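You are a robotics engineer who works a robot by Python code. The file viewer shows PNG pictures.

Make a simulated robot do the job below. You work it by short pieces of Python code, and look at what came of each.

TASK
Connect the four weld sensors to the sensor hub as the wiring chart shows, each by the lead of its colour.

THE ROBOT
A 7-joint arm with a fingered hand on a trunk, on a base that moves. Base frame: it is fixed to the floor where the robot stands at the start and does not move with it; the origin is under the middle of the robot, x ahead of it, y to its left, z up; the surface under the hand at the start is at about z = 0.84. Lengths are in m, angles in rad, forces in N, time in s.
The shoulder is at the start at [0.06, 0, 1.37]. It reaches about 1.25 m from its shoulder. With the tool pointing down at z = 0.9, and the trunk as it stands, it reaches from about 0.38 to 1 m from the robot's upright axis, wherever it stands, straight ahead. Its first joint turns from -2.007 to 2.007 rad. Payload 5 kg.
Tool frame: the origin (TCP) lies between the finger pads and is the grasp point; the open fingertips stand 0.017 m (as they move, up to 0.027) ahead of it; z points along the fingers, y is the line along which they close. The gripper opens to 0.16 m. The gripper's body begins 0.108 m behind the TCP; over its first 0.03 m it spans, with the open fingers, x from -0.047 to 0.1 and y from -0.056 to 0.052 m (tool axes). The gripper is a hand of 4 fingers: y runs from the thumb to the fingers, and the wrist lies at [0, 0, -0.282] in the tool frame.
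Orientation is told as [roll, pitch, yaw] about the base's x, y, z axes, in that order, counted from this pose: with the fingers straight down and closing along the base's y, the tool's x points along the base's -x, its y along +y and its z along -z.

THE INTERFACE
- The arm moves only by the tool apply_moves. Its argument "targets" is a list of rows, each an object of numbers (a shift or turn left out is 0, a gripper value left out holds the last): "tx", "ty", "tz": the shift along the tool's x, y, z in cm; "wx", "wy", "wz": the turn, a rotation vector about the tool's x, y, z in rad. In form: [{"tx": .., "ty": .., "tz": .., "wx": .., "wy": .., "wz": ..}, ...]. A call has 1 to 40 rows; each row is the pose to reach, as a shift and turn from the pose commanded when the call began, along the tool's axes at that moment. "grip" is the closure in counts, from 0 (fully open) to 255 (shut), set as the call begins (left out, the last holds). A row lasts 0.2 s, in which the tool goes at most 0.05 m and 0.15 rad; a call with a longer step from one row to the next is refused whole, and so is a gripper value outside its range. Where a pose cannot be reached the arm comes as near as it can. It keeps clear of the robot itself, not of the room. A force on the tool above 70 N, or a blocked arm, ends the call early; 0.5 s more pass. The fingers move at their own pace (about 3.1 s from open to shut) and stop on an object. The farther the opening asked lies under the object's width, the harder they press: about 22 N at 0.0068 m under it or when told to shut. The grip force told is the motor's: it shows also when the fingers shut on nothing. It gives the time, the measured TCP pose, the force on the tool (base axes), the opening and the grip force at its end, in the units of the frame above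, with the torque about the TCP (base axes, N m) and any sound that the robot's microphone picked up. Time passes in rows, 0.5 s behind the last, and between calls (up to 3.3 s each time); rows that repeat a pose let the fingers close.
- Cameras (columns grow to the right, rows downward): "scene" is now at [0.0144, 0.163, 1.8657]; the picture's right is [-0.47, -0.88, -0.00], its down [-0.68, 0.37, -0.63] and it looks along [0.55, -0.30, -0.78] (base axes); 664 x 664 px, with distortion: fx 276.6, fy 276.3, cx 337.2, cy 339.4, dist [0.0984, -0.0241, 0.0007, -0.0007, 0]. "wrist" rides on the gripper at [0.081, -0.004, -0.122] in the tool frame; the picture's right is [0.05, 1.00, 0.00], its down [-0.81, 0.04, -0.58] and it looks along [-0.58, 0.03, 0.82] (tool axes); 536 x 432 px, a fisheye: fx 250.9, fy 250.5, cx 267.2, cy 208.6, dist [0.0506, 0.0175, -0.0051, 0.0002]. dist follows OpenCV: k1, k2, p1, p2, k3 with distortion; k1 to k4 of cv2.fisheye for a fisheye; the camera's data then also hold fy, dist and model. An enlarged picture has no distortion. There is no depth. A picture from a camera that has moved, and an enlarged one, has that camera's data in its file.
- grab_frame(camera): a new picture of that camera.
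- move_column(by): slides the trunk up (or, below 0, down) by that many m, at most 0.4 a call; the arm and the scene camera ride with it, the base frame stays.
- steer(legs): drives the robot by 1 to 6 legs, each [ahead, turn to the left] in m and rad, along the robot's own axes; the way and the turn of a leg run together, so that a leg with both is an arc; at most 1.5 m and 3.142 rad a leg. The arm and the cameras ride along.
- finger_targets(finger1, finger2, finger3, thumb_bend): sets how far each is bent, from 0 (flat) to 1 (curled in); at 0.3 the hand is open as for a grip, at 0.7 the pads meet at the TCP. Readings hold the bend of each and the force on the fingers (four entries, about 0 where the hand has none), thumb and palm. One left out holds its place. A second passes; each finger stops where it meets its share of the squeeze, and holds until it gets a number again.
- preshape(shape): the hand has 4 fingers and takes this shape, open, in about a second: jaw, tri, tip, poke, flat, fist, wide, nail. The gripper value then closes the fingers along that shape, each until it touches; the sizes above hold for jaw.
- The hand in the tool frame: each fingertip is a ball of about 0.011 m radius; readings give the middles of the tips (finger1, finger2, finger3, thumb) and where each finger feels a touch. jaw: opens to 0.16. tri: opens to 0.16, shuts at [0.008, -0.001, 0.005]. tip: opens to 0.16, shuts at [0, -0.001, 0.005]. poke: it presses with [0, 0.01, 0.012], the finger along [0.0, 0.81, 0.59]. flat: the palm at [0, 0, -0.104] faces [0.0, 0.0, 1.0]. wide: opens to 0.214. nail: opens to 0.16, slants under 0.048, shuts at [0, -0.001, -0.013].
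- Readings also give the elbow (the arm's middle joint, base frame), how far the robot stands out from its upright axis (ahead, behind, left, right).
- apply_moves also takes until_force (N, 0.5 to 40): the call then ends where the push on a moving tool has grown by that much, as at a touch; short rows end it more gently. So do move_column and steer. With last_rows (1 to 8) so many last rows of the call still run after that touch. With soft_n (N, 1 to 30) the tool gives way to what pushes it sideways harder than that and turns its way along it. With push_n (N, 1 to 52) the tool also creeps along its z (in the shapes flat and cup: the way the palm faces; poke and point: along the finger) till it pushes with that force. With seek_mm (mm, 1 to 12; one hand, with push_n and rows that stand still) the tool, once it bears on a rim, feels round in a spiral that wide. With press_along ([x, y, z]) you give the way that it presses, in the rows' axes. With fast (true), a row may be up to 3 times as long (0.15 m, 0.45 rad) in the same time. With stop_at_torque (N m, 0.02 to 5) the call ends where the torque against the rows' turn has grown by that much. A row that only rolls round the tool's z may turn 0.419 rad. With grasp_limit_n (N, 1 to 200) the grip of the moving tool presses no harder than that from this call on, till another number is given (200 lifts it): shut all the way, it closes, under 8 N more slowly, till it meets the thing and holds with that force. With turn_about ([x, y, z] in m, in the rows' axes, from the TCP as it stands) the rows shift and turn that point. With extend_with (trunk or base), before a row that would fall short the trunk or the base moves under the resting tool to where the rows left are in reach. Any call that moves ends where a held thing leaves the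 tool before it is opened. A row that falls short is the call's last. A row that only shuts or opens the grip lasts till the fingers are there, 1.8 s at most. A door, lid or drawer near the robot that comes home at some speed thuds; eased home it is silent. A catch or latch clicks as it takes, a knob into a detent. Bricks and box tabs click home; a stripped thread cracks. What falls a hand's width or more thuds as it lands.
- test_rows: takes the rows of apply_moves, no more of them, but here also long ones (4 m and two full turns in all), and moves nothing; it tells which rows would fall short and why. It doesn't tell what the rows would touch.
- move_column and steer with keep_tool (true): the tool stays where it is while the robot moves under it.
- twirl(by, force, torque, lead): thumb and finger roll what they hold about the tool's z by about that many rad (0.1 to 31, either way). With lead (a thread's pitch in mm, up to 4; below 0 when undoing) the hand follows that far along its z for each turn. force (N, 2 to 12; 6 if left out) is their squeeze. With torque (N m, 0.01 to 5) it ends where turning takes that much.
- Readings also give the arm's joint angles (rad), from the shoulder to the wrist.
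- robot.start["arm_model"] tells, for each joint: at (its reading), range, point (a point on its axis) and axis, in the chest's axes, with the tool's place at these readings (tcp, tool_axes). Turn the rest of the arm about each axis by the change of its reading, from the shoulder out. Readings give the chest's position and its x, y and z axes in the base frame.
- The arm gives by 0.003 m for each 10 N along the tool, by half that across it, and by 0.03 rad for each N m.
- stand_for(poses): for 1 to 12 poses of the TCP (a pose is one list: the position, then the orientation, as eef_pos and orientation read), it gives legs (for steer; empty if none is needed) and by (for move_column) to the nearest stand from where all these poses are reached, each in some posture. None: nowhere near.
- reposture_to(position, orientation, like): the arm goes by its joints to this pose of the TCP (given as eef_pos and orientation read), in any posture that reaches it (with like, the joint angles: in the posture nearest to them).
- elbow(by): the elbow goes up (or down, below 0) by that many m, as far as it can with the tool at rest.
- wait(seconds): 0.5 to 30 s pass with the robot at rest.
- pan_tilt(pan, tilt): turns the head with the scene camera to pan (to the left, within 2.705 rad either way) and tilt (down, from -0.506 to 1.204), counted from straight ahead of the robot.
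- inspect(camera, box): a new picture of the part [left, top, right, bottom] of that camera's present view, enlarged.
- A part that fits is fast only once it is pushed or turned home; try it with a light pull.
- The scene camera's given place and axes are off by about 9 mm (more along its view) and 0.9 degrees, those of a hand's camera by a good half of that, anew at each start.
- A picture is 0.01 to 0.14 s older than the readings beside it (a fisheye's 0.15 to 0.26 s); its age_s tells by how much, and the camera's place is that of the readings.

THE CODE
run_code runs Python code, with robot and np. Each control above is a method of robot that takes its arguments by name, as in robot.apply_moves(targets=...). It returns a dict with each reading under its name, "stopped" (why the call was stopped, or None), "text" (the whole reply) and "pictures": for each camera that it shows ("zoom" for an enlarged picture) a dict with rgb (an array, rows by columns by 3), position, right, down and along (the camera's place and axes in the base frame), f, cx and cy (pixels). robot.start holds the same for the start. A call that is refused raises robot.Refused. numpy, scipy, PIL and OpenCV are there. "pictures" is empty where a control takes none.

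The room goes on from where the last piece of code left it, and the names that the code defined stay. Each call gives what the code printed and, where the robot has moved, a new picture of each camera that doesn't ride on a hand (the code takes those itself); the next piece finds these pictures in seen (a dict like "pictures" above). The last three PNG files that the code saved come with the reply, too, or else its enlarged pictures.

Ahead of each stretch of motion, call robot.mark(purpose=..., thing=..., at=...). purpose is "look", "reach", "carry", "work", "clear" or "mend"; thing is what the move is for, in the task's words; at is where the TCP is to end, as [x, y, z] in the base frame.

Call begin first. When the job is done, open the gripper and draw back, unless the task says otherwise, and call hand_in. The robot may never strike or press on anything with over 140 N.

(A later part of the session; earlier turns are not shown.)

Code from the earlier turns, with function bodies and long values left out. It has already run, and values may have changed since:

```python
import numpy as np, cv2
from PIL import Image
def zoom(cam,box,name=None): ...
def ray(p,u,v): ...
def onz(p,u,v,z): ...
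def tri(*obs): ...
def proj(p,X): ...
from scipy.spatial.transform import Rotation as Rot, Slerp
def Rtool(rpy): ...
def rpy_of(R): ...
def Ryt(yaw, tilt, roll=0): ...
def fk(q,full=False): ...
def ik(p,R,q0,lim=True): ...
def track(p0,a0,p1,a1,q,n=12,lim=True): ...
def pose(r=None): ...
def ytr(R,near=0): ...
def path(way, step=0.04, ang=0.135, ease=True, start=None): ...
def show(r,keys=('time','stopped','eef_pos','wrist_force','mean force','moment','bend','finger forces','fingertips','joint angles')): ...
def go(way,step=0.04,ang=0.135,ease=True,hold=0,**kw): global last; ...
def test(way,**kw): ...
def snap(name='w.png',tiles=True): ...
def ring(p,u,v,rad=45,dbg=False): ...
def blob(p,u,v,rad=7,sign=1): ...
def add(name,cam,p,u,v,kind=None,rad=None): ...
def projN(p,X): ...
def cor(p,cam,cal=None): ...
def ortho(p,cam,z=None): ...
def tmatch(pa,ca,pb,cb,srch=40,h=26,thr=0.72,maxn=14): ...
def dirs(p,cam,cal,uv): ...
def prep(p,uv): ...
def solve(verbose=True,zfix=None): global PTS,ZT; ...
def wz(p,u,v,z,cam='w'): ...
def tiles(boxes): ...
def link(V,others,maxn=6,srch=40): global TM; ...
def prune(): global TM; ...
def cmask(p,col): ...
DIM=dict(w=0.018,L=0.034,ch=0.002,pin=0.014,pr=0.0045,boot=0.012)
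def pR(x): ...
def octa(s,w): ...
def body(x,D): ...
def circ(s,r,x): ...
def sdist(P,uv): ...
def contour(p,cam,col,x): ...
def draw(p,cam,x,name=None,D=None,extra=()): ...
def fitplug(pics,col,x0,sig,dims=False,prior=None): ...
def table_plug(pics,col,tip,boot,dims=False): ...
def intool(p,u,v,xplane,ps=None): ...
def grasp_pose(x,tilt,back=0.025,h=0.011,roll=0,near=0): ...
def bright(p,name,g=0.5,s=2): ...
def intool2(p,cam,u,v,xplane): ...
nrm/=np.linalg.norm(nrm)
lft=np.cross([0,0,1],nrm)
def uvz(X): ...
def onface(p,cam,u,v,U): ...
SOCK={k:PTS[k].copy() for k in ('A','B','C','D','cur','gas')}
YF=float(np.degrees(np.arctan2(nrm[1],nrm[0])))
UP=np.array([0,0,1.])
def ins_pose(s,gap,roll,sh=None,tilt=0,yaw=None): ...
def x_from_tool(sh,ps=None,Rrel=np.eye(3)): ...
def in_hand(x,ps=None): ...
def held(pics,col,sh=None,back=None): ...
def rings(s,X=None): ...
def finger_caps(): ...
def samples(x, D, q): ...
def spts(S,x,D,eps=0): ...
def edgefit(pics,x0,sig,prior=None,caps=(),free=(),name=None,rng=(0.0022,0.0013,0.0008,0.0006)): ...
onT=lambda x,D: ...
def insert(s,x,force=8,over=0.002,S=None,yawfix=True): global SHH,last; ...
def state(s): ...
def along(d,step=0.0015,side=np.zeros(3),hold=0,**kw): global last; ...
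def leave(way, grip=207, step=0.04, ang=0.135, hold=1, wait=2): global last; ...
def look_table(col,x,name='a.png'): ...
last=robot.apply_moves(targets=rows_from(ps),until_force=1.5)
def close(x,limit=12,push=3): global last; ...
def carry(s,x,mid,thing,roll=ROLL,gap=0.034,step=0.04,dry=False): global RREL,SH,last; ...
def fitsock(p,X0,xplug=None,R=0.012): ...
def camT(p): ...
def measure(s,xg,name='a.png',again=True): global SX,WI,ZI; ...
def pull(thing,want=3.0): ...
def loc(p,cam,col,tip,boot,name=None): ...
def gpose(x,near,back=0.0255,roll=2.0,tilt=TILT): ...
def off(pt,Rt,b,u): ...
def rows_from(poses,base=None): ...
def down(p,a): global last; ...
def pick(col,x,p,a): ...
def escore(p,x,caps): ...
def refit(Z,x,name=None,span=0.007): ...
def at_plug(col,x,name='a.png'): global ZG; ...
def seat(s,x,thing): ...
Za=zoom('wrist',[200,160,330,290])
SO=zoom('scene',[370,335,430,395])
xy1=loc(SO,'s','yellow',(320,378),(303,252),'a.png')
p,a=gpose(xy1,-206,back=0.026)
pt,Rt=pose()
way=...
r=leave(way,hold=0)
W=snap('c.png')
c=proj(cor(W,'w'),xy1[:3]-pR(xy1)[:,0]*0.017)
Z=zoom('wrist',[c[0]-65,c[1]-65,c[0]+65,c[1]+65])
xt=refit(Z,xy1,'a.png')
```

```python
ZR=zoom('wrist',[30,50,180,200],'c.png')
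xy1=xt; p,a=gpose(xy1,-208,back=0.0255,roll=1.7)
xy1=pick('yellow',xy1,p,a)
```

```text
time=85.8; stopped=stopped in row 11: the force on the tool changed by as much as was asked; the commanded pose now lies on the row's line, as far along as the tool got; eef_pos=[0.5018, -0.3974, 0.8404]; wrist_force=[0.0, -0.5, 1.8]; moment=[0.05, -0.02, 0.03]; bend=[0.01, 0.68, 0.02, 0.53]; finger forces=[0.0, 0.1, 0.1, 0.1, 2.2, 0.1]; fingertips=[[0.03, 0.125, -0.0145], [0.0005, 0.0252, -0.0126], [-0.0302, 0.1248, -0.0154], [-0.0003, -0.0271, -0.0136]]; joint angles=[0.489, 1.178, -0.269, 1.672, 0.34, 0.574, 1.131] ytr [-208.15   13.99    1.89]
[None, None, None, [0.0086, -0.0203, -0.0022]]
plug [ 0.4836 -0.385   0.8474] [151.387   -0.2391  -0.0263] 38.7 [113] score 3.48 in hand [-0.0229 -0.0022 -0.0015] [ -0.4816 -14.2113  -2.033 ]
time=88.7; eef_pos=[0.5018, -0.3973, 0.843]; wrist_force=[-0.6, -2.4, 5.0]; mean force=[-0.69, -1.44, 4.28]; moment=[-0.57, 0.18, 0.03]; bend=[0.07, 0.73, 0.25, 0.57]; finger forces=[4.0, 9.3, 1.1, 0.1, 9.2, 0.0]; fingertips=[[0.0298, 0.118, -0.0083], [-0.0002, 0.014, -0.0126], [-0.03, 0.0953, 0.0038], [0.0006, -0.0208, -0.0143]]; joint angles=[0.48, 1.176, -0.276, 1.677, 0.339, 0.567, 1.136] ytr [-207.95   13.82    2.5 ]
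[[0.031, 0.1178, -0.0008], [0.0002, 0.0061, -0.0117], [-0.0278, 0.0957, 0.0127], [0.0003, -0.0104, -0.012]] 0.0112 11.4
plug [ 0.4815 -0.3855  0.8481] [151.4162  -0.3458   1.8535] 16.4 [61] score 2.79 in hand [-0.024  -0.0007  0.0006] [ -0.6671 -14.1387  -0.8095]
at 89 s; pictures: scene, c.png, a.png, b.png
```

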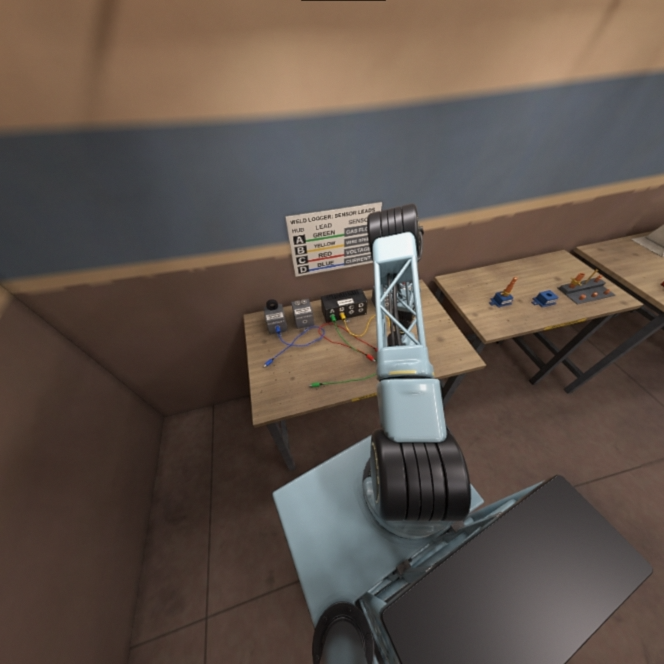

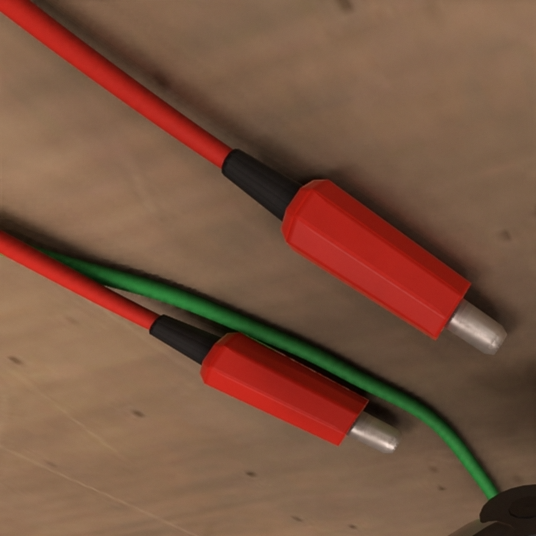

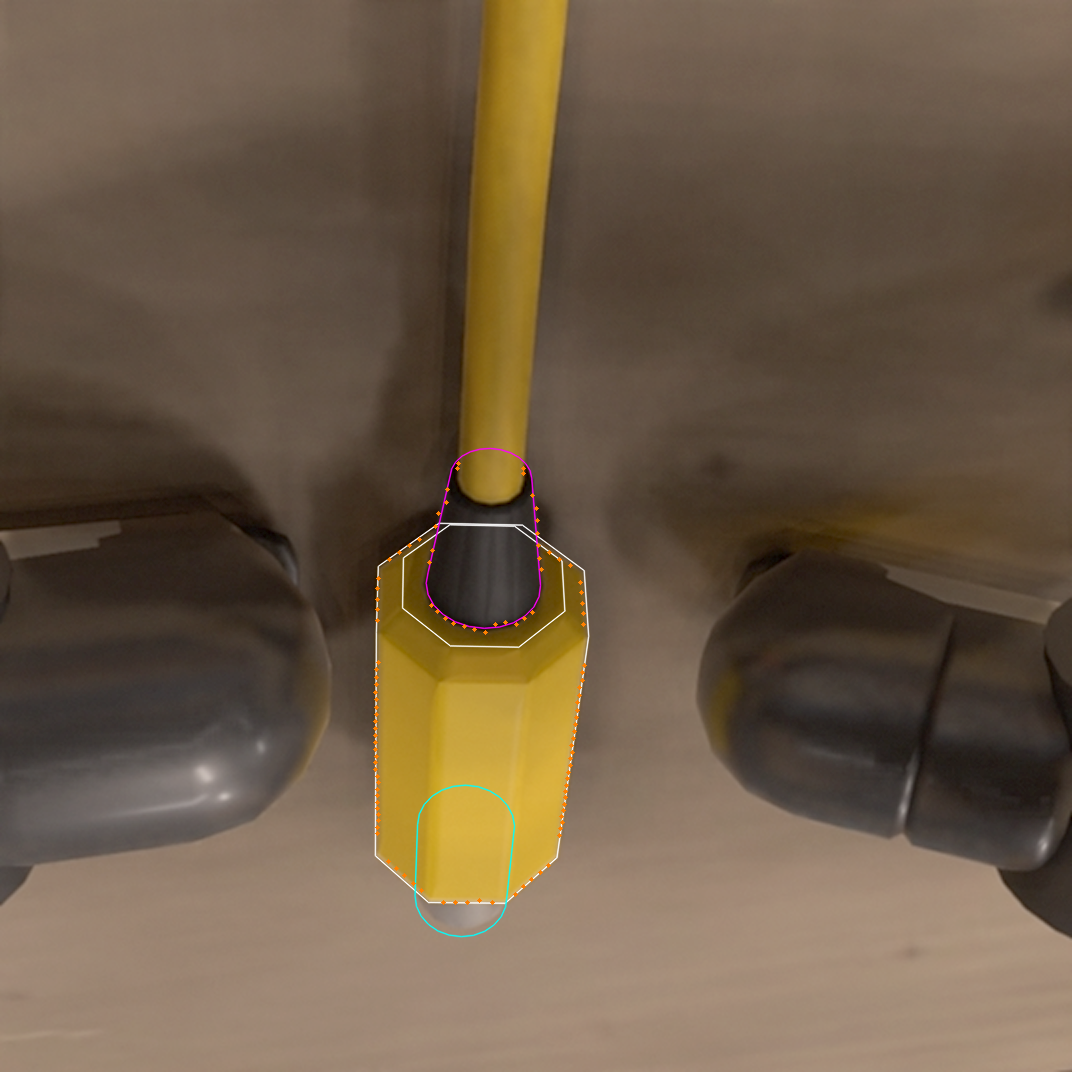

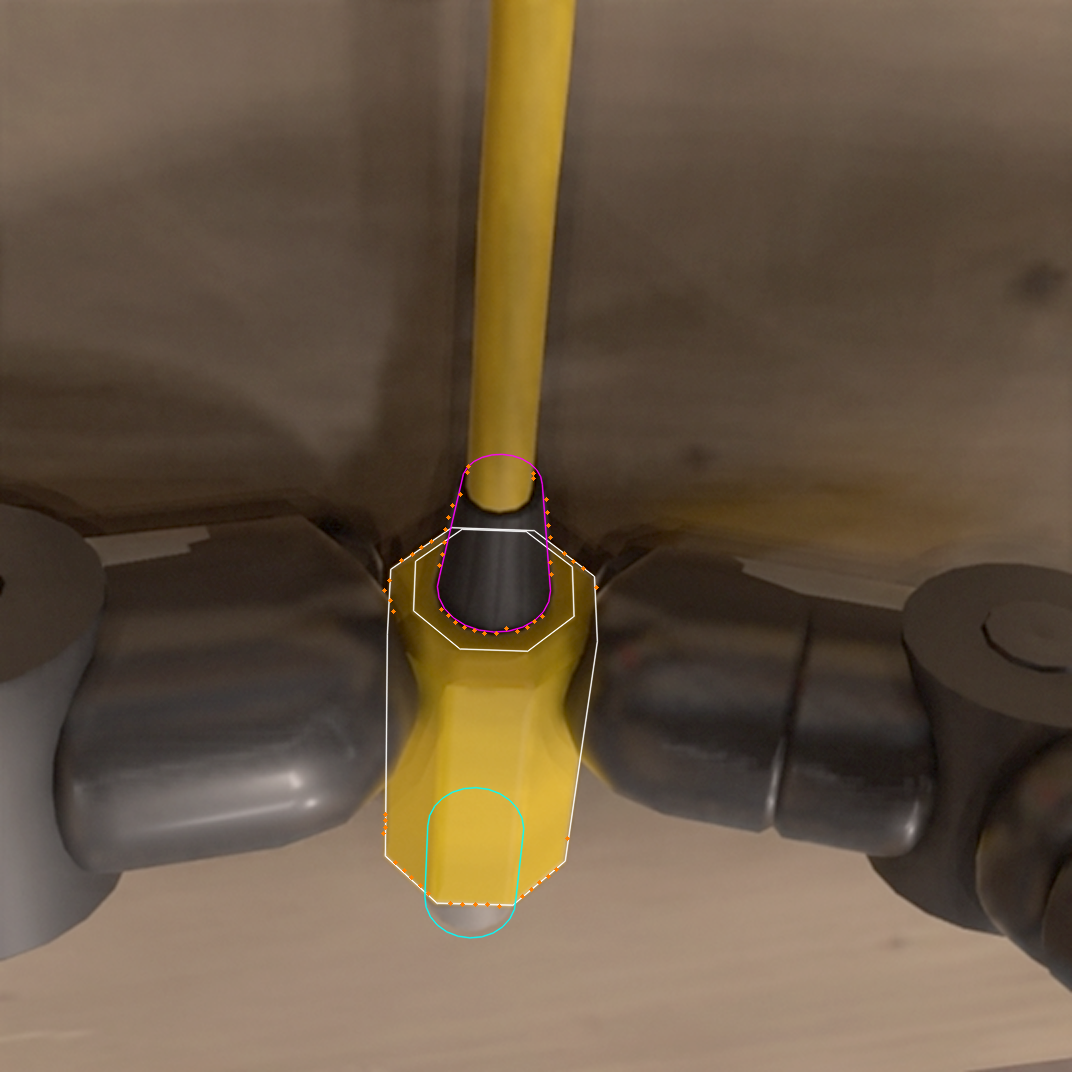

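```python
ROLL=33
carry('wire',xy1,lambda pt,a0,p,a:[(np.array([0.58,-0.39,0.955]),(-160,14,4)),(np.array([0.72,-0.27,0.99]),(-85,14,13)),(np.array([0.80,-0.125,0.925]),(-26,14,27))],'yellow plug to the wire speed sensor',roll=ROLL)
xh=measure('wire',xy1); Sq=zoom('scene',[270,280,420,430]); bright(Sq,'c.png',0.8,1.3)
```

```text
30 every row is in reach
fingertips at the last pose, as now bent (base frame): [[0.839, -0.003, 0.951], [0.846, -0.099, 0.902], [0.895, -0.036, 0.94], [0.839, -0.128, 0.885]]
time=95.1; eef_pos=[0.849, -0.1059, 0.8838]; wrist_force=[0.8, 0.2, -0.3]; moment=[0.02, 0.02, 0.03]; bend=[0.27, 0.73, 0.27, 0.57]; finger forces=[0.0, 18.8, 0.1, 0.1, 17.7, 0.1]; fingertips=[[0.0295, 0.0937, 0.0034], [-0.0001, 0.0133, -0.0119], [-0.0293, 0.0946, 0.0054], [0.0009, -0.0199, -0.0133]]; joint angles=[0.937, 1.555, 0.988, 1.456, -0.894, 0.476, -1.239] ytr [-12.65  14.12  33.85]
time=96.3; eef_pos=[0.849, -0.1054, 0.8835]; wrist_force=[-0.4, -0.4, 0.1]; mean force=[0.26, 0.13, -0.01]; moment=[0.0, 0.03, 0.01]; bend=[0.04, 0.73, 0.04, 0.57]; finger forces=[0.1, 18.9, 0.0, 0.0, 17.6, 0.0]; fingertips=[[0.0302, 0.1221, -0.0132], [-0.0001, 0.0133, -0.0119], [-0.0296, 0.1222, -0.0127], [0.0009, -0.0199, -0.0133]]; joint angles=[0.937, 1.553, 0.984, 1.457, -0.895, 0.471, -1.236] ytr [-12.59  14.25  33.77]
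[None, [0.0004, 0.0059, -0.0114], None, [0.0006, -0.0107, -0.0113]]
socket [ 0.0011  0.0005 -0.0016] n 54 rms 0.47
moved in hand [ 0.0006 -0.0002  0.0005] [-0.3128  0.0285  0.8211] cost 16.3 [58]
angles [-13.7964  -0.2613  33.9078] tip-socket [-0.0192 -0.0036  0.0039]
at 96 s; pictures: scene, b.png, a.png, c.png
```

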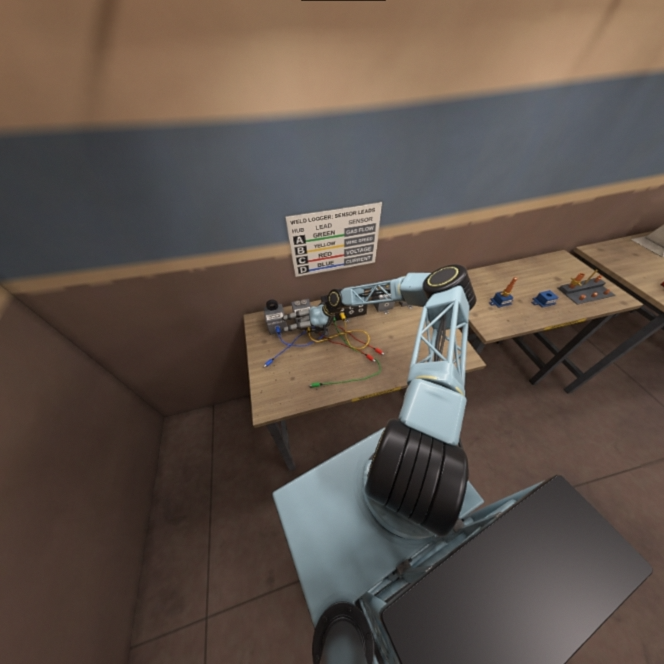

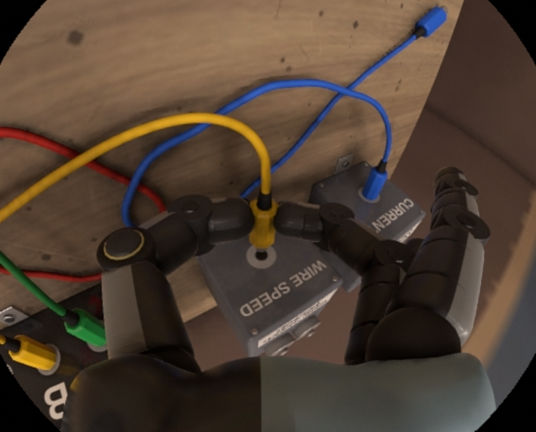

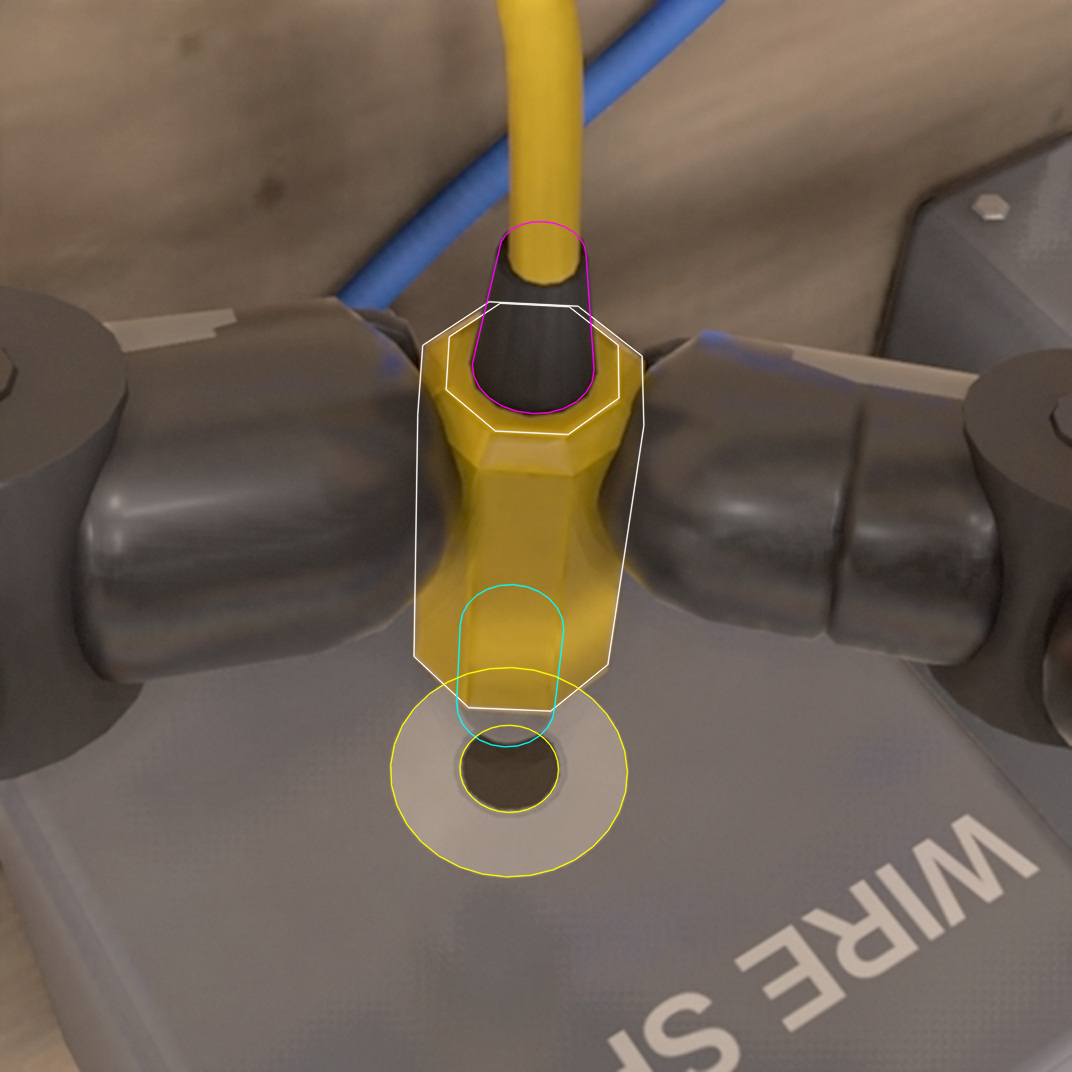

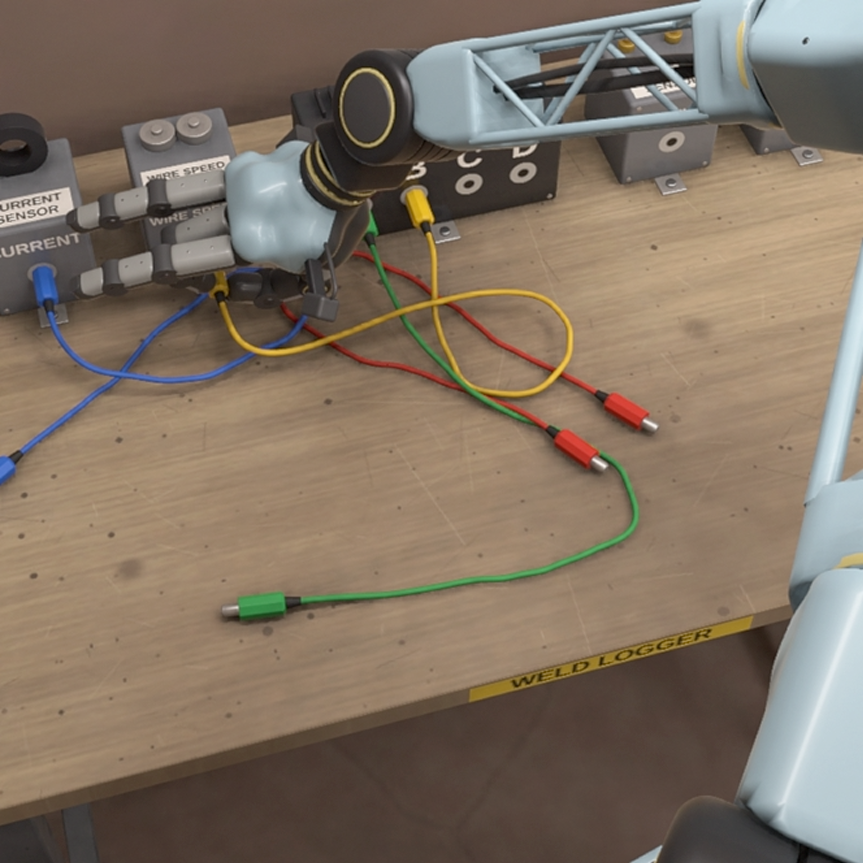

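```python
def insert(s,x,force=22,over=0.008,S=None):
    global last,SHH
    S=SOCK[s] if S is None else S
    pt,Rt=pose(); ax=pR(x)[:,0]; rv=np.cross(ax,nrm); Rn=Rot.from_rotvec(rv).as_matrix()@Rt
    sh=Rt.T@(x[:3]-pt); at=lambda g:S-nrm*g-Rn@sh
    g0=(S-x[:3])@nrm; gs=DIM['pin']+0.004
    n=max(3,int(np.ceil((g0-gs)/0.0045))); ps=[]
    for i in range(1,n+1):
        f=min(1,i/(n-1)); g=g0+(gs-g0)*i/n
        ps.append((at(g)+(1-f)*(pt-at(g0)),Rot.from_rotvec(rv*f).as_matrix()@Rt))
    for g in (0.016,0.014,0.0115,0.0085,0.005,0.001,-0.003,-0.006,-over,-over,-0.003): ps.append((at(g),Rn))
    robot.mark(purpose='work',thing='push the plug into socket '+s,at=[float(v) for v in at(0)])
    r=robot.apply_moves(targets=rows_from(ps),until_force=force); last=r; show(r); SHH=sh; state(s); return r
def seat(s,x,thing):
    r=insert(s,x,S=SX); heard=[l for l in r['text'].split('\n') if 'heard' in l]; print(heard,r.get('touch'))
    pt,Rt=pose(); gap=(SX-(pt+Rt@SHH))@nrm; print('gap',round(gap,4))
    Za=zoom('wrist',[200,160,330,290]); bright(Za,'a.png',0.6,1.2)
    if heard and 'snap' in heard[0] and gap<0.002:
        pull(thing,3.5); Za=zoom('wrist',[200,160,330,290]); bright(Za,'b.png',0.6,1.2)
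seat('wire',xh,'yellow plug')
```

```text
time=99.6; eef_pos=[0.8823, -0.1092, 0.8805]; wrist_force=[-5.3, 0.4, -1.4]; moment=[0.0, -0.05, 0.01]; bend=[0.03, 0.73, 0.01, 0.57]; finger forces=[0.1, 20.5, 0.0, 0.1, 19.6, 0.1]; fingertips=[[0.03, 0.1245, -0.0149], [-0.0001, 0.0133, -0.0119], [-0.0303, 0.126, -0.0157], [-0.0005, -0.0191, -0.0131]]; joint angles=[0.894, 1.604, 1.031, 1.325, -0.862, 0.555, -1.314] ytr [-11.81  14.19  33.84]
shoulder-socket [ 0.0012  0.0011 -0.0006] F(u,v,z) [-5.3 -0.8 -1.4]
['heard: snap'] [None, [-0.0002, 0.0061, -0.011], None, [0.001, -0.0102, -0.0104]]
gap -0.0001
time=100.3; eef_pos=[0.8819, -0.1094, 0.8806]; wrist_force=[1.6, 1.0, 0.1]; moment=[-0.01, 0.03, -0.01]; bend=[0.03, 0.73, 0.01, 0.57]; finger forces=[0.0, 20.2, 0.1, 0.0, 16.9, 0.0]; fingertips=[[0.03, 0.1245, -0.0149], [0.0005, 0.0143, -0.0121], [-0.0303, 0.126, -0.0157], [-0.0005, -0.0191, -0.0131]]; joint angles=[0.895, 1.604, 1.031, 1.328, -0.862, 0.555, -1.316] ytr [-11.7   14.19  33.84]
pull F(u,v,z) [1.3 1.3 0.1] [1.3 1.3 0.1]
at 100 s; pictures: scene, a.png, b.png
```

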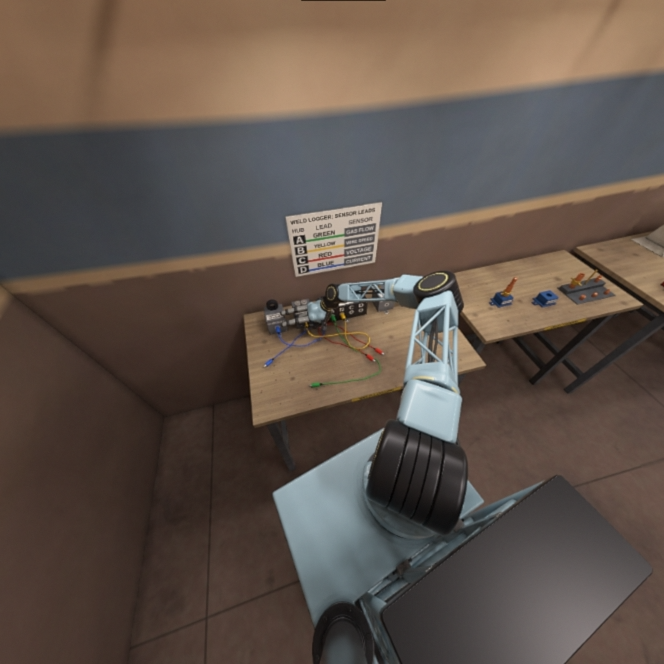

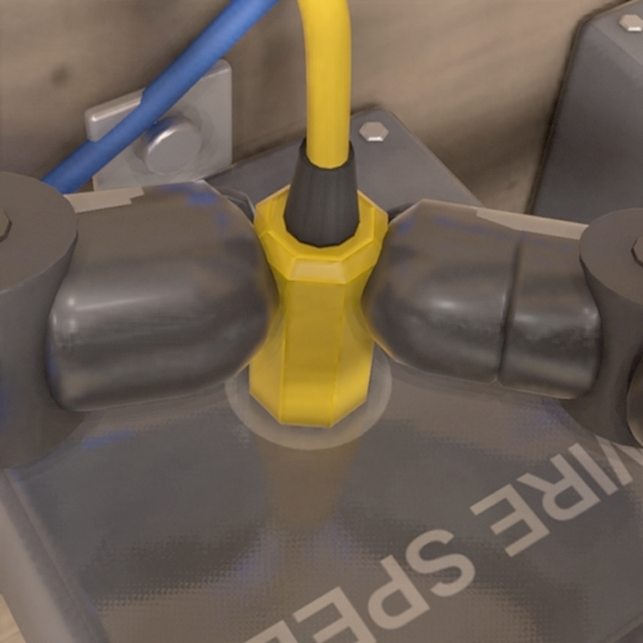

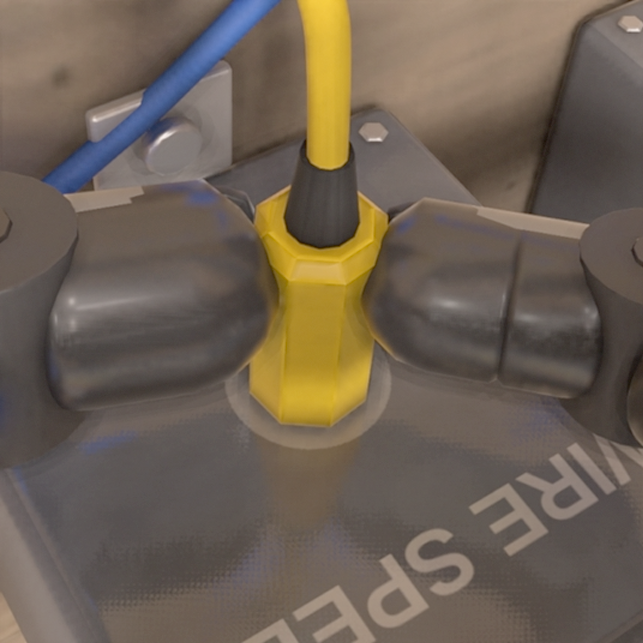

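```python
def topview(p,cam,name,z=0.845,u0=0.5,u1=0.93,v0=-0.55,v1=0.38,res=0.0008):
    U=np.arange(u1,u0,-res);V=np.arange(v1,v0,-res); uu,vv=np.meshgrid(U,V,indexing='ij'); X=uu[...,None]*nrm+vv[...,None]*lft+UP*z
    uv=np.nan_to_num(projN(cor(p,cam),X),nan=-9).astype(np.float32); im=cv2.remap(p['rgb'],uv[...,0],uv[...,1],cv2.INTER_LINEAR); im=(255*(im/255.)**0.8).astype(np.uint8)
    for u in np.arange(0.5,0.95,0.1):
        y=int((u1-u)/res); cv2.line(im,(0,y),(im.shape[1],y),(255,255,255),1); cv2.putText(im,'%.1f'%u,(2,y-3),0,0.45,(255,255,255),1)
    for v in np.arange(-0.5,0.35,0.1):
        x=int((v1-v)/res); cv2.line(im,(x,0),(x,im.shape[0]),(255,255,255),1); cv2.putText(im,'%.1f'%v,(x+2,12),0,0.45,(255,255,255),1)
    Image.fromarray(im).save(name)
SO=zoom('scene',[255,290,415,420]); topview(SO,'s','a.png')
SR=zoom('scene',[345,325,395,375]); bright(SR,'b.png',0.8,1.2)
xr2=loc(ZR,'w','red',(500,342),(228,162)); xr1=loc(ZR,'w','red',(397,442),(153,322))
print(projN(cor(SR,'s'),np.array([xr2[:3],xr1[:3]]))*1.2)
SH=np.array([-0.023,-0.001,0]); q=np.array(last['joint angles'])
for s in ('C','D','gas','volt'):
    p,a=ins_pose(s,-0.008,33,SH,tilt=14); wr=p-Ryt(*a)[:,2]*0.282; print(s,np.linalg.norm(wr-[0.06,0,1.37]),np.linalg.norm((wr-[0.06,0,1.37])[:2]))
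```

```text
red [ 0.5839 -0.3652  0.8476] -159.87748143039255 35.5 [99]
red [ 0.5716 -0.3102  0.8476] -160.2098986111097 37.7 [98]
[[589.6607 436.0583]
 [453.7096 540.979 ]]
C 0.8680318942357966 0.8282904349994693
D 0.8873987860378382 0.8485750696430187
gas 0.953176223249987 0.9172668516124283
volt 1.0316467923952284 0.9984653478967218
at 100 s; pictures: a.png, b.png
```

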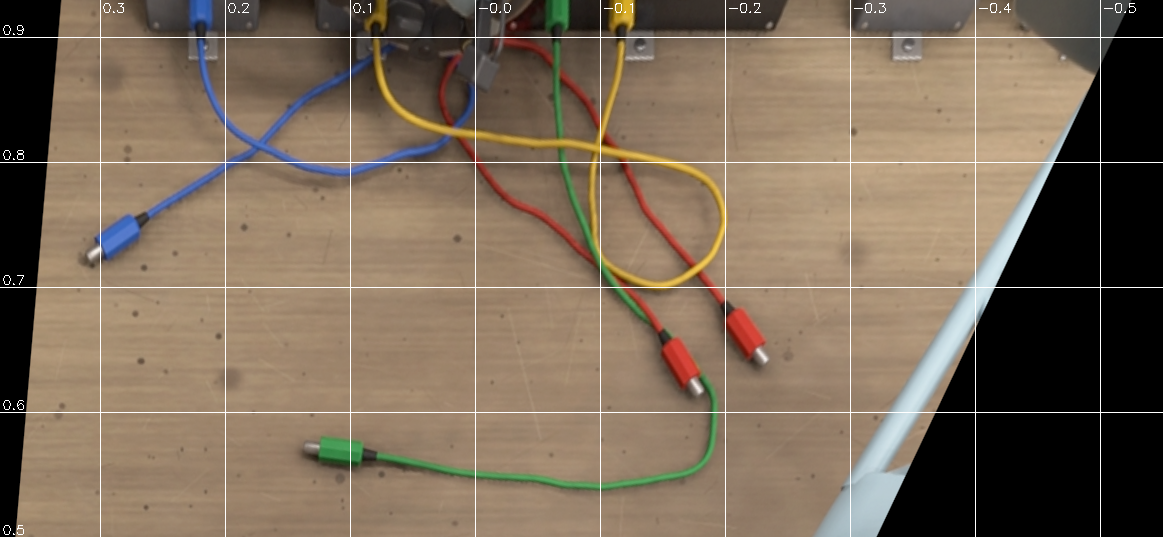

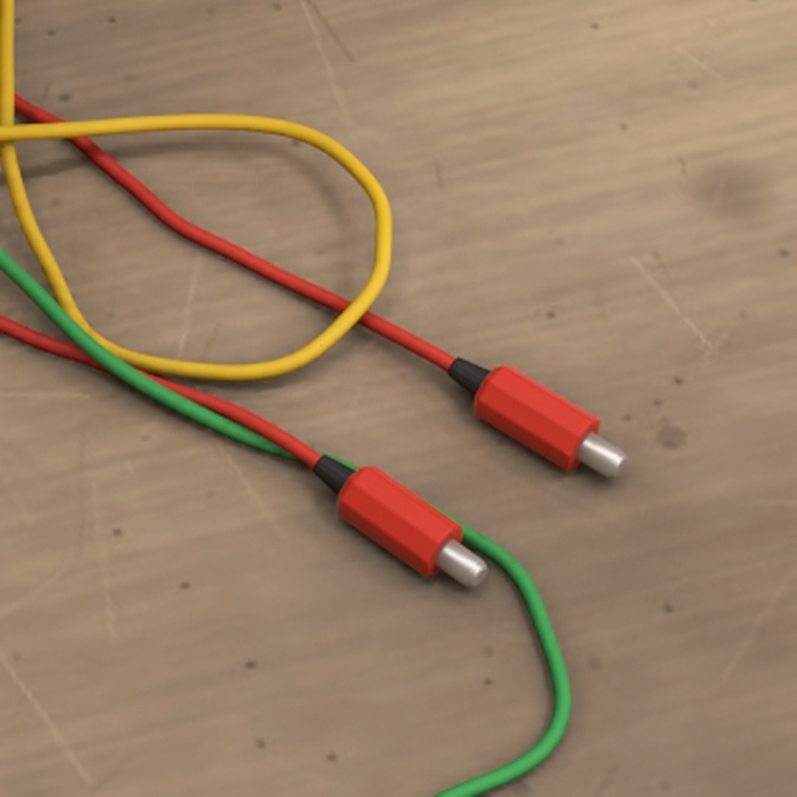

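```python
def UV(u,v,z): return u*nrm+v*lft+UP*z
p,a=gpose(xr2,-160,back=0.0255,roll=1.8); pt,Rt=pose(); print(p,a,uvz(p))
way=[(off(pt,Rt,0.008,0.02),(YF,14,33)),(off(pt,Rt,0.05,0.055),(YF-8,14,26)),(UV(0.735,-0.09,0.965),(-90,13,8)),(p+[0.005,0.008,0.058],(a[0]+10,14,2.5)),(p+UP*0.026,a)]
test(way)
robot.mark(purpose='reach',thing='red lead, right plug',at=[float(v) for v in p])
r=leave(way,hold=0)
def over(x):
    W=snap('c.png'); c=proj(cor(W,'w'),x[:3]-pR(x)[:,0]*0.017); Z=zoom('wrist',[c[0]-65,c[1]-65,c[0]+65,c[1]+65]); xt=refit(Z,x,'a.png')
    print('shift',xt[:3]-x[:3],np.degrees(xt[3]-x[3])); return xt
xt=over(xr2)
```

```text
[ 0.6051 -0.3584  0.8415] (np.float64(-159.87748143039255), 14, 1.8) [ 0.6694 -0.2155  0.8415]
23 every row is in reach
fingertips at the last pose, as now bent (base frame): [[0.677, -0.463, 0.878], [0.611, -0.37, 0.879], [0.622, -0.483, 0.894], [0.6, -0.339, 0.88]]
25 rows
time=107.1; eef_pos=[0.6024, -0.359, 0.8663]; wrist_force=[0.1, 0.0, 0.0]; moment=[0.0, 0.0, 0.03]; bend=[0.01, 0.68, 0.01, 0.53]; finger forces=[0.0, 0.1, 0.1, 0.0, 0.0, 0.0]; fingertips=[[0.03, 0.1247, -0.0156], [0.0001, 0.026, -0.0118], [-0.0298, 0.1244, -0.0147], [0.0003, -0.0276, -0.0139]]; joint angles=[0.29, 1.157, -0.279, 1.618, 0.115, 0.543, 0.698] ytr [-160.15   14.27    1.78]
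plug [ 0.5866 -0.3619  0.8475] [-156.9783    0.2202    5.7411] 59.7 [110] score 2.75 in hand [-0.0108 -0.0032  0.022 ] [  3.2742 -14.1294   4.7738]
shift [ 0.0027  0.0033 -0.0001] 2.899158984064358
at 107 s; pictures: scene, c.png, a.png
```

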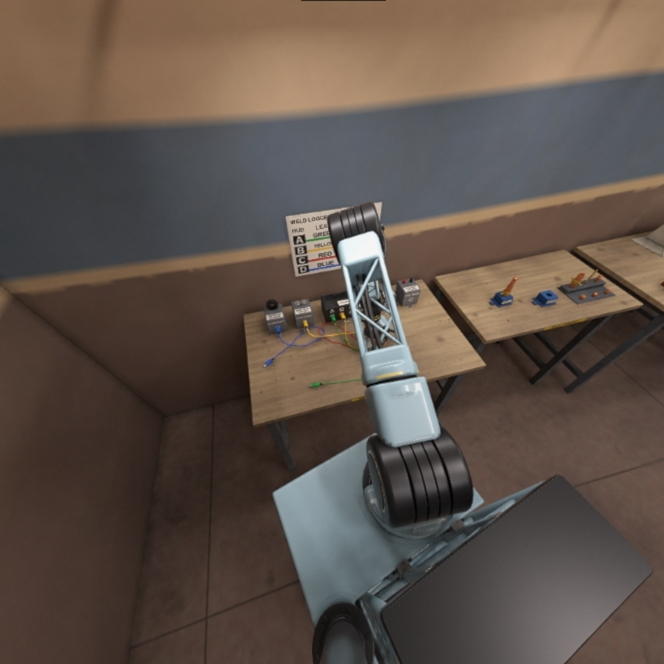

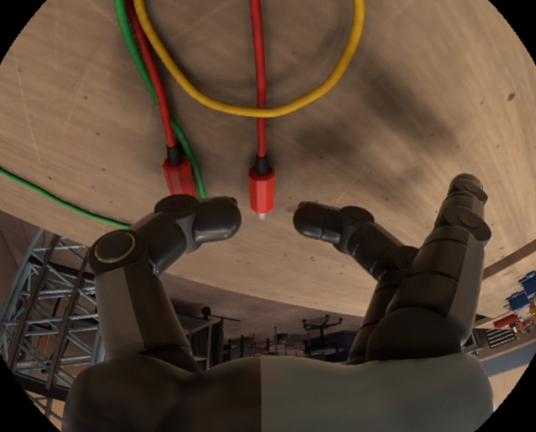

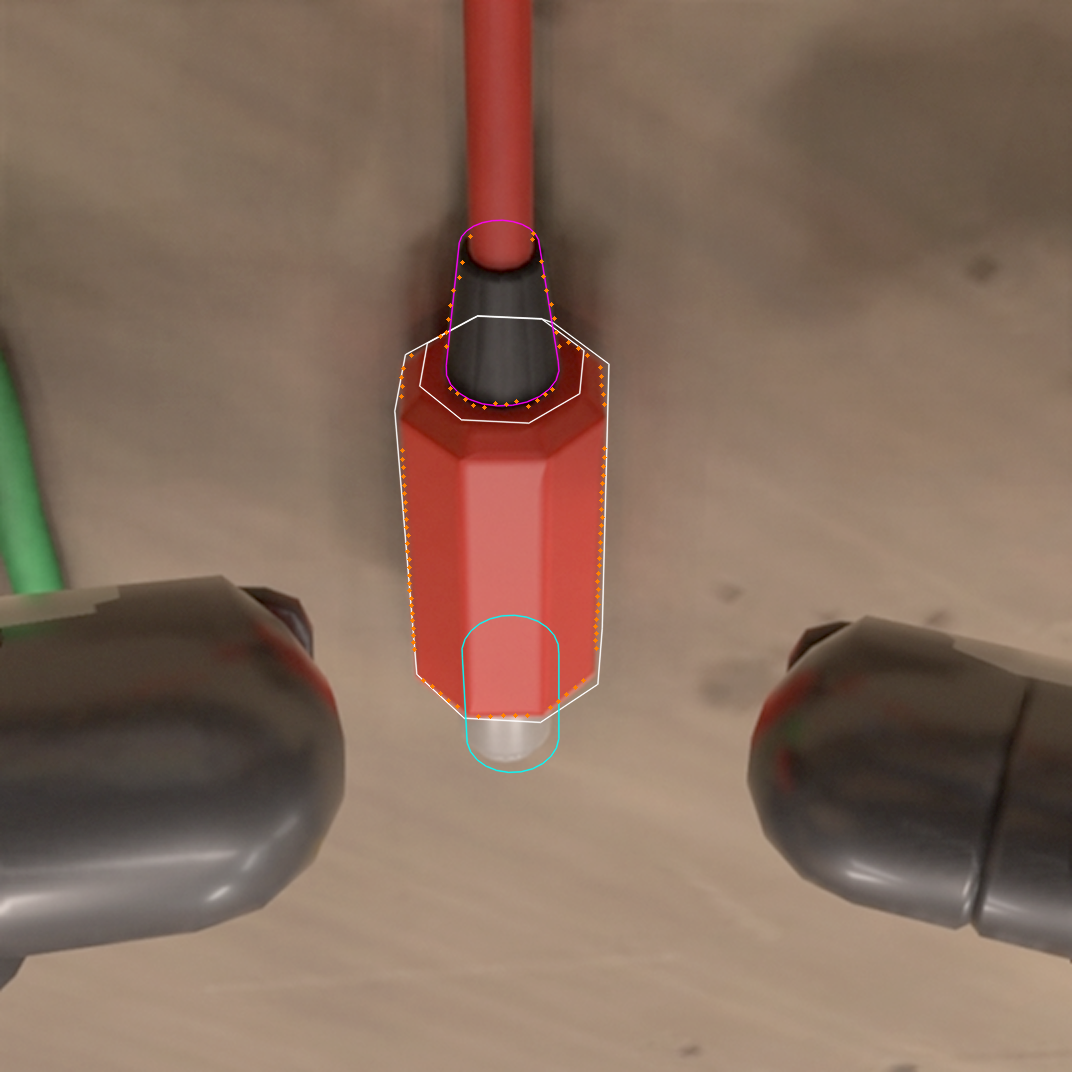

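```python
p,a=gpose(xr2,-160,back=0.0255,roll=1.8)
r=go([(p+UP*0.019,a)],step=0.003,grip=217)
xt=over(xr2); W=snap(None)
print('thumb IP',intool2(W,'w',177,207,0.014))
print('r1 in hand',in_hand(xr1),'r2',in_hand(xr2))
```

```text
time=108.3; eef_pos=[0.6068, -0.3563, 0.8613]; wrist_force=[-0.4, 0.1, 0.8]; moment=[0.01, -0.02, 0.02]; bend=[0.01, 0.7, 0.04, 0.54]; finger forces=[0.0, 0.1, 0.0, 0.1, 0.0, 0.0]; fingertips=[[0.0301, 0.1247, -0.0135], [-0.0007, 0.022, -0.0116], [-0.0293, 0.1209, -0.0109], [0.0, -0.0248, -0.0139]]; joint angles=[0.297, 1.166, -0.271, 1.606, 0.117, 0.543, 0.693] ytr [-159.85   13.81    1.67]
plug [ 0.5833 -0.3638  0.8478] [-157.4666    0.1891   -0.3506] 30.6 [114] score 3.31 in hand [-0.0207 -0.0015  0.0189] [  2.4535 -13.6823  -1.4326]
shift [-0.0006  0.0014  0.0002] 2.4108760711314066
thumb IP [ 0.014  -0.0466 -0.0236]
r1 in hand (array([-0.0138, -0.0558,  0.0158]), array([ -0.365 , -13.498 ,  -2.1991])) r2 (array([-0.0206,  0.0001,  0.0192]), array([ -0.0137, -13.1888,  -0.3279]))
at 108 s; pictures: scene, c.png, a.png
```

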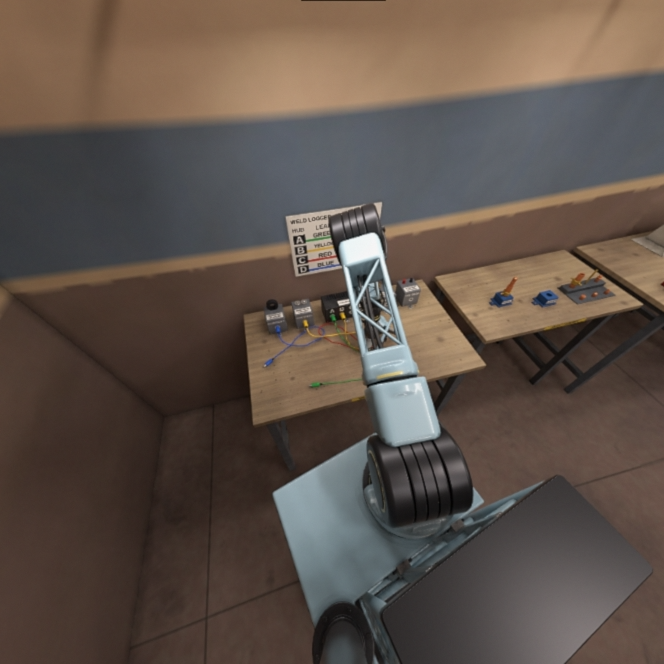

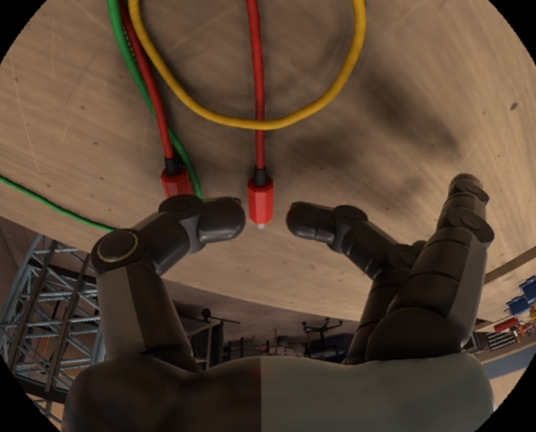

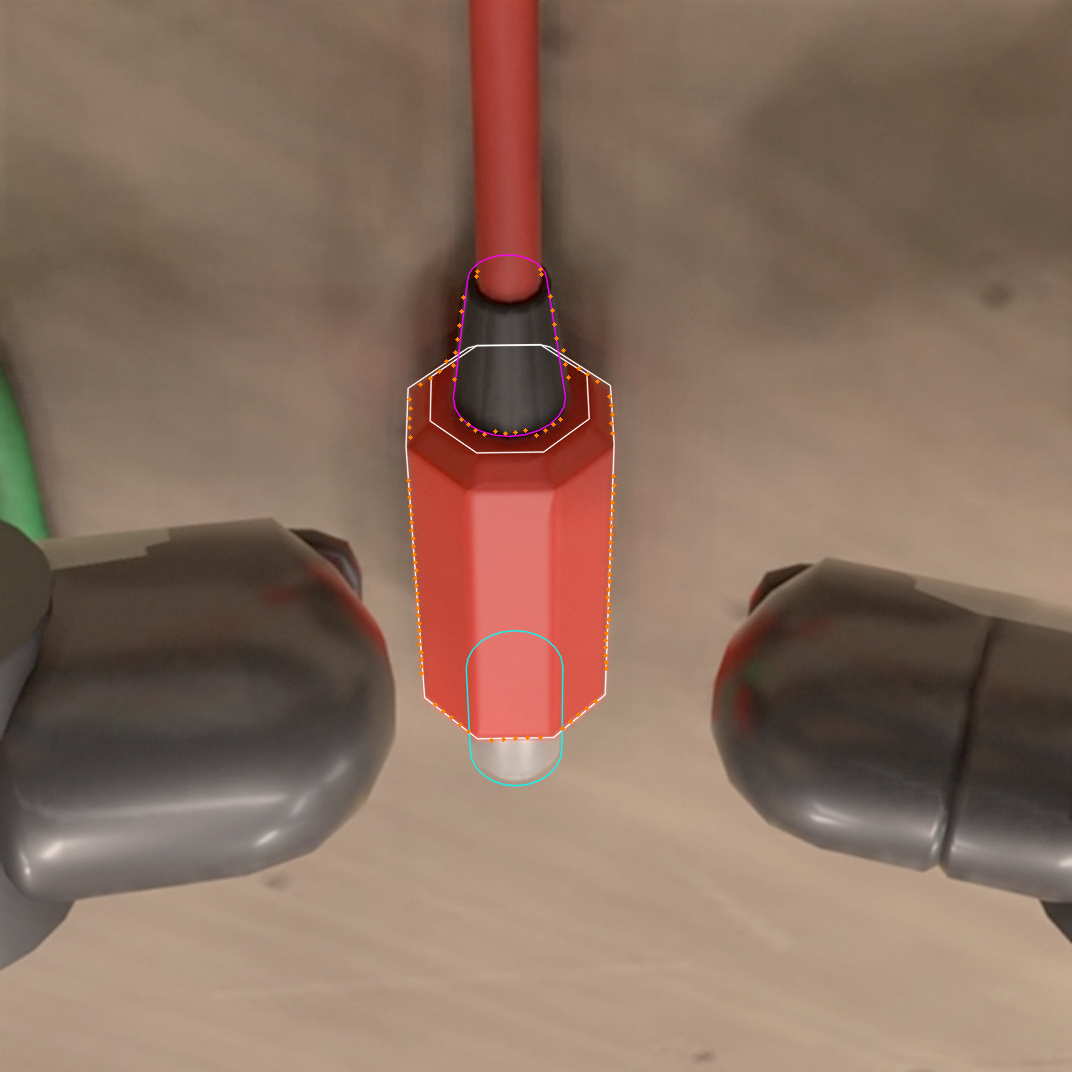

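```python
xr2=xt; p,a=gpose(xr2,-160,back=0.0255,roll=1.5); p=p+Ryt(*a)[:,1]*np.array([1,1,0])*0.0028
down(p,a); xr2=at_plug('red',xr2); W=snap('c.png'); print(last['finger forces'])
```

```text
time=110.5; stopped=stopped in row 8: the force on the tool changed by as much as was asked; the commanded pose now lies on the row's line, as far along as the tool got; eef_pos=[0.6045, -0.3601, 0.8405]; wrist_force=[-0.1, 0.7, 1.3]; moment=[-0.02, -0.05, -0.01]; bend=[0.01, 0.7, 0.03, 0.55]; finger forces=[0.3, 0.0, 0.1, 0.0, 1.6, 0.0]; fingertips=[[0.0301, 0.1247, -0.0135], [-0.0003, 0.0222, -0.0113], [-0.0298, 0.1206, -0.0121], [0.0001, -0.0248, -0.0142]]; joint angles=[0.304, 1.199, -0.262, 1.59, 0.103, 0.515, 0.665] ytr [-157.24   13.76    1.56]
[None, None, None, [0.0073, -0.0147, -0.0017]]
plug [ 0.5867 -0.3654  0.8475] [-156.6565    0.0091    1.5631] 41.8 [114] score 3.48 in hand [-0.0196 -0.0018 -0.0024] [  0.6    -13.7622   0.1475]
[0.3, 0.0, 0.1, 0.0, 1.6, 0.0]
at 110 s; pictures: scene, a.png, c.png
```

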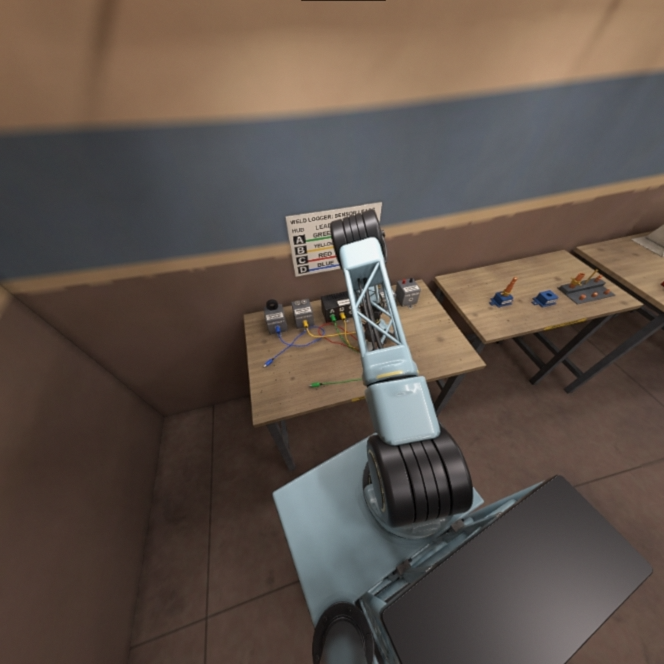

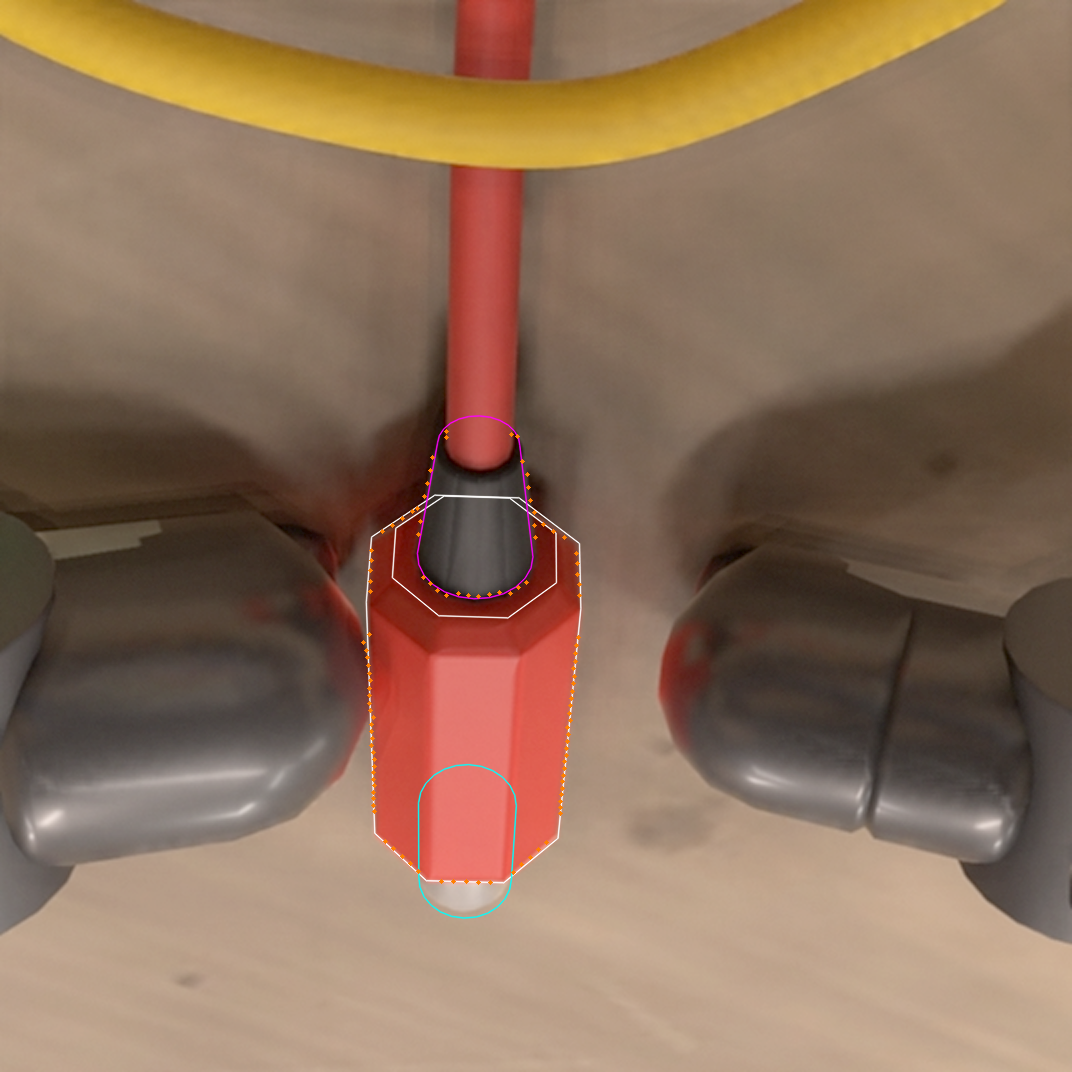

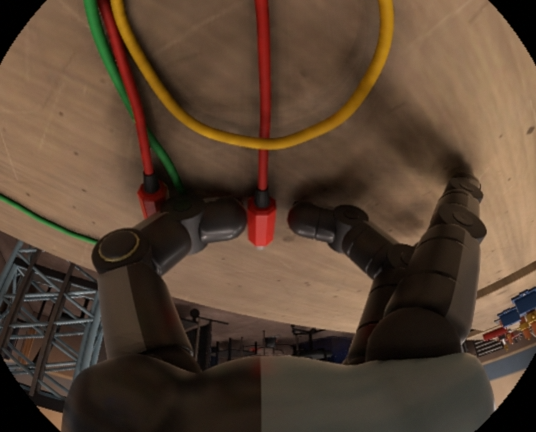

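```python
close(xr2); xr2=at_plug('red',xr2)
mid=lambda pt,a0,p,a:[(UV(0.70,-0.275,0.872),(-112,14,8)),(UV(0.765,-0.265,0.898),(-58,14,21)),(UV(0.815,-0.195,0.905),(-25,14,29))]
carry('C',xr2,mid,'red plug to hub socket C',roll=33,dry=True)
```

```text
time=112.5; eef_pos=[0.6053, -0.3605, 0.8419]; wrist_force=[0.1, -1.2, 3.6]; mean force=[0.84, -1.5, 4.35]; moment=[-0.4, -0.35, -0.07]; bend=[0.08, 0.73, 0.18, 0.57]; finger forces=[4.6, 9.1, 0.0, 0.0, 8.8, 0.0]; fingertips=[[0.03, 0.1171, -0.008], [-0.0007, 0.0146, -0.0126], [-0.0304, 0.1045, 0.0001], [0.0, -0.0191, -0.0157]]; joint angles=[0.295, 1.194, -0.269, 1.604, 0.103, 0.492, 0.672] ytr [-157.26   13.54    2.67]
[[0.0319, 0.1173, -0.0004], [-0.0001, 0.0078, -0.0118], None, [0.0007, -0.0101, -0.0125]] 0.0125 12.5
plug [ 0.5866 -0.368   0.8481] [-156.2556   -0.3643    2.1988] 27.5 [58] score 2.42 in hand [-0.0211 -0.0001 -0.0014] [  1.02   -13.9457  -0.236 ]
23 every row is in reach
fingertips at the last pose, as now bent (base frame): [[0.79, -0.237, 0.942], [0.796, -0.332, 0.895], [0.845, -0.263, 0.94], [0.789, -0.36, 0.878]]
at 112 s; pictures: scene, a.png
```

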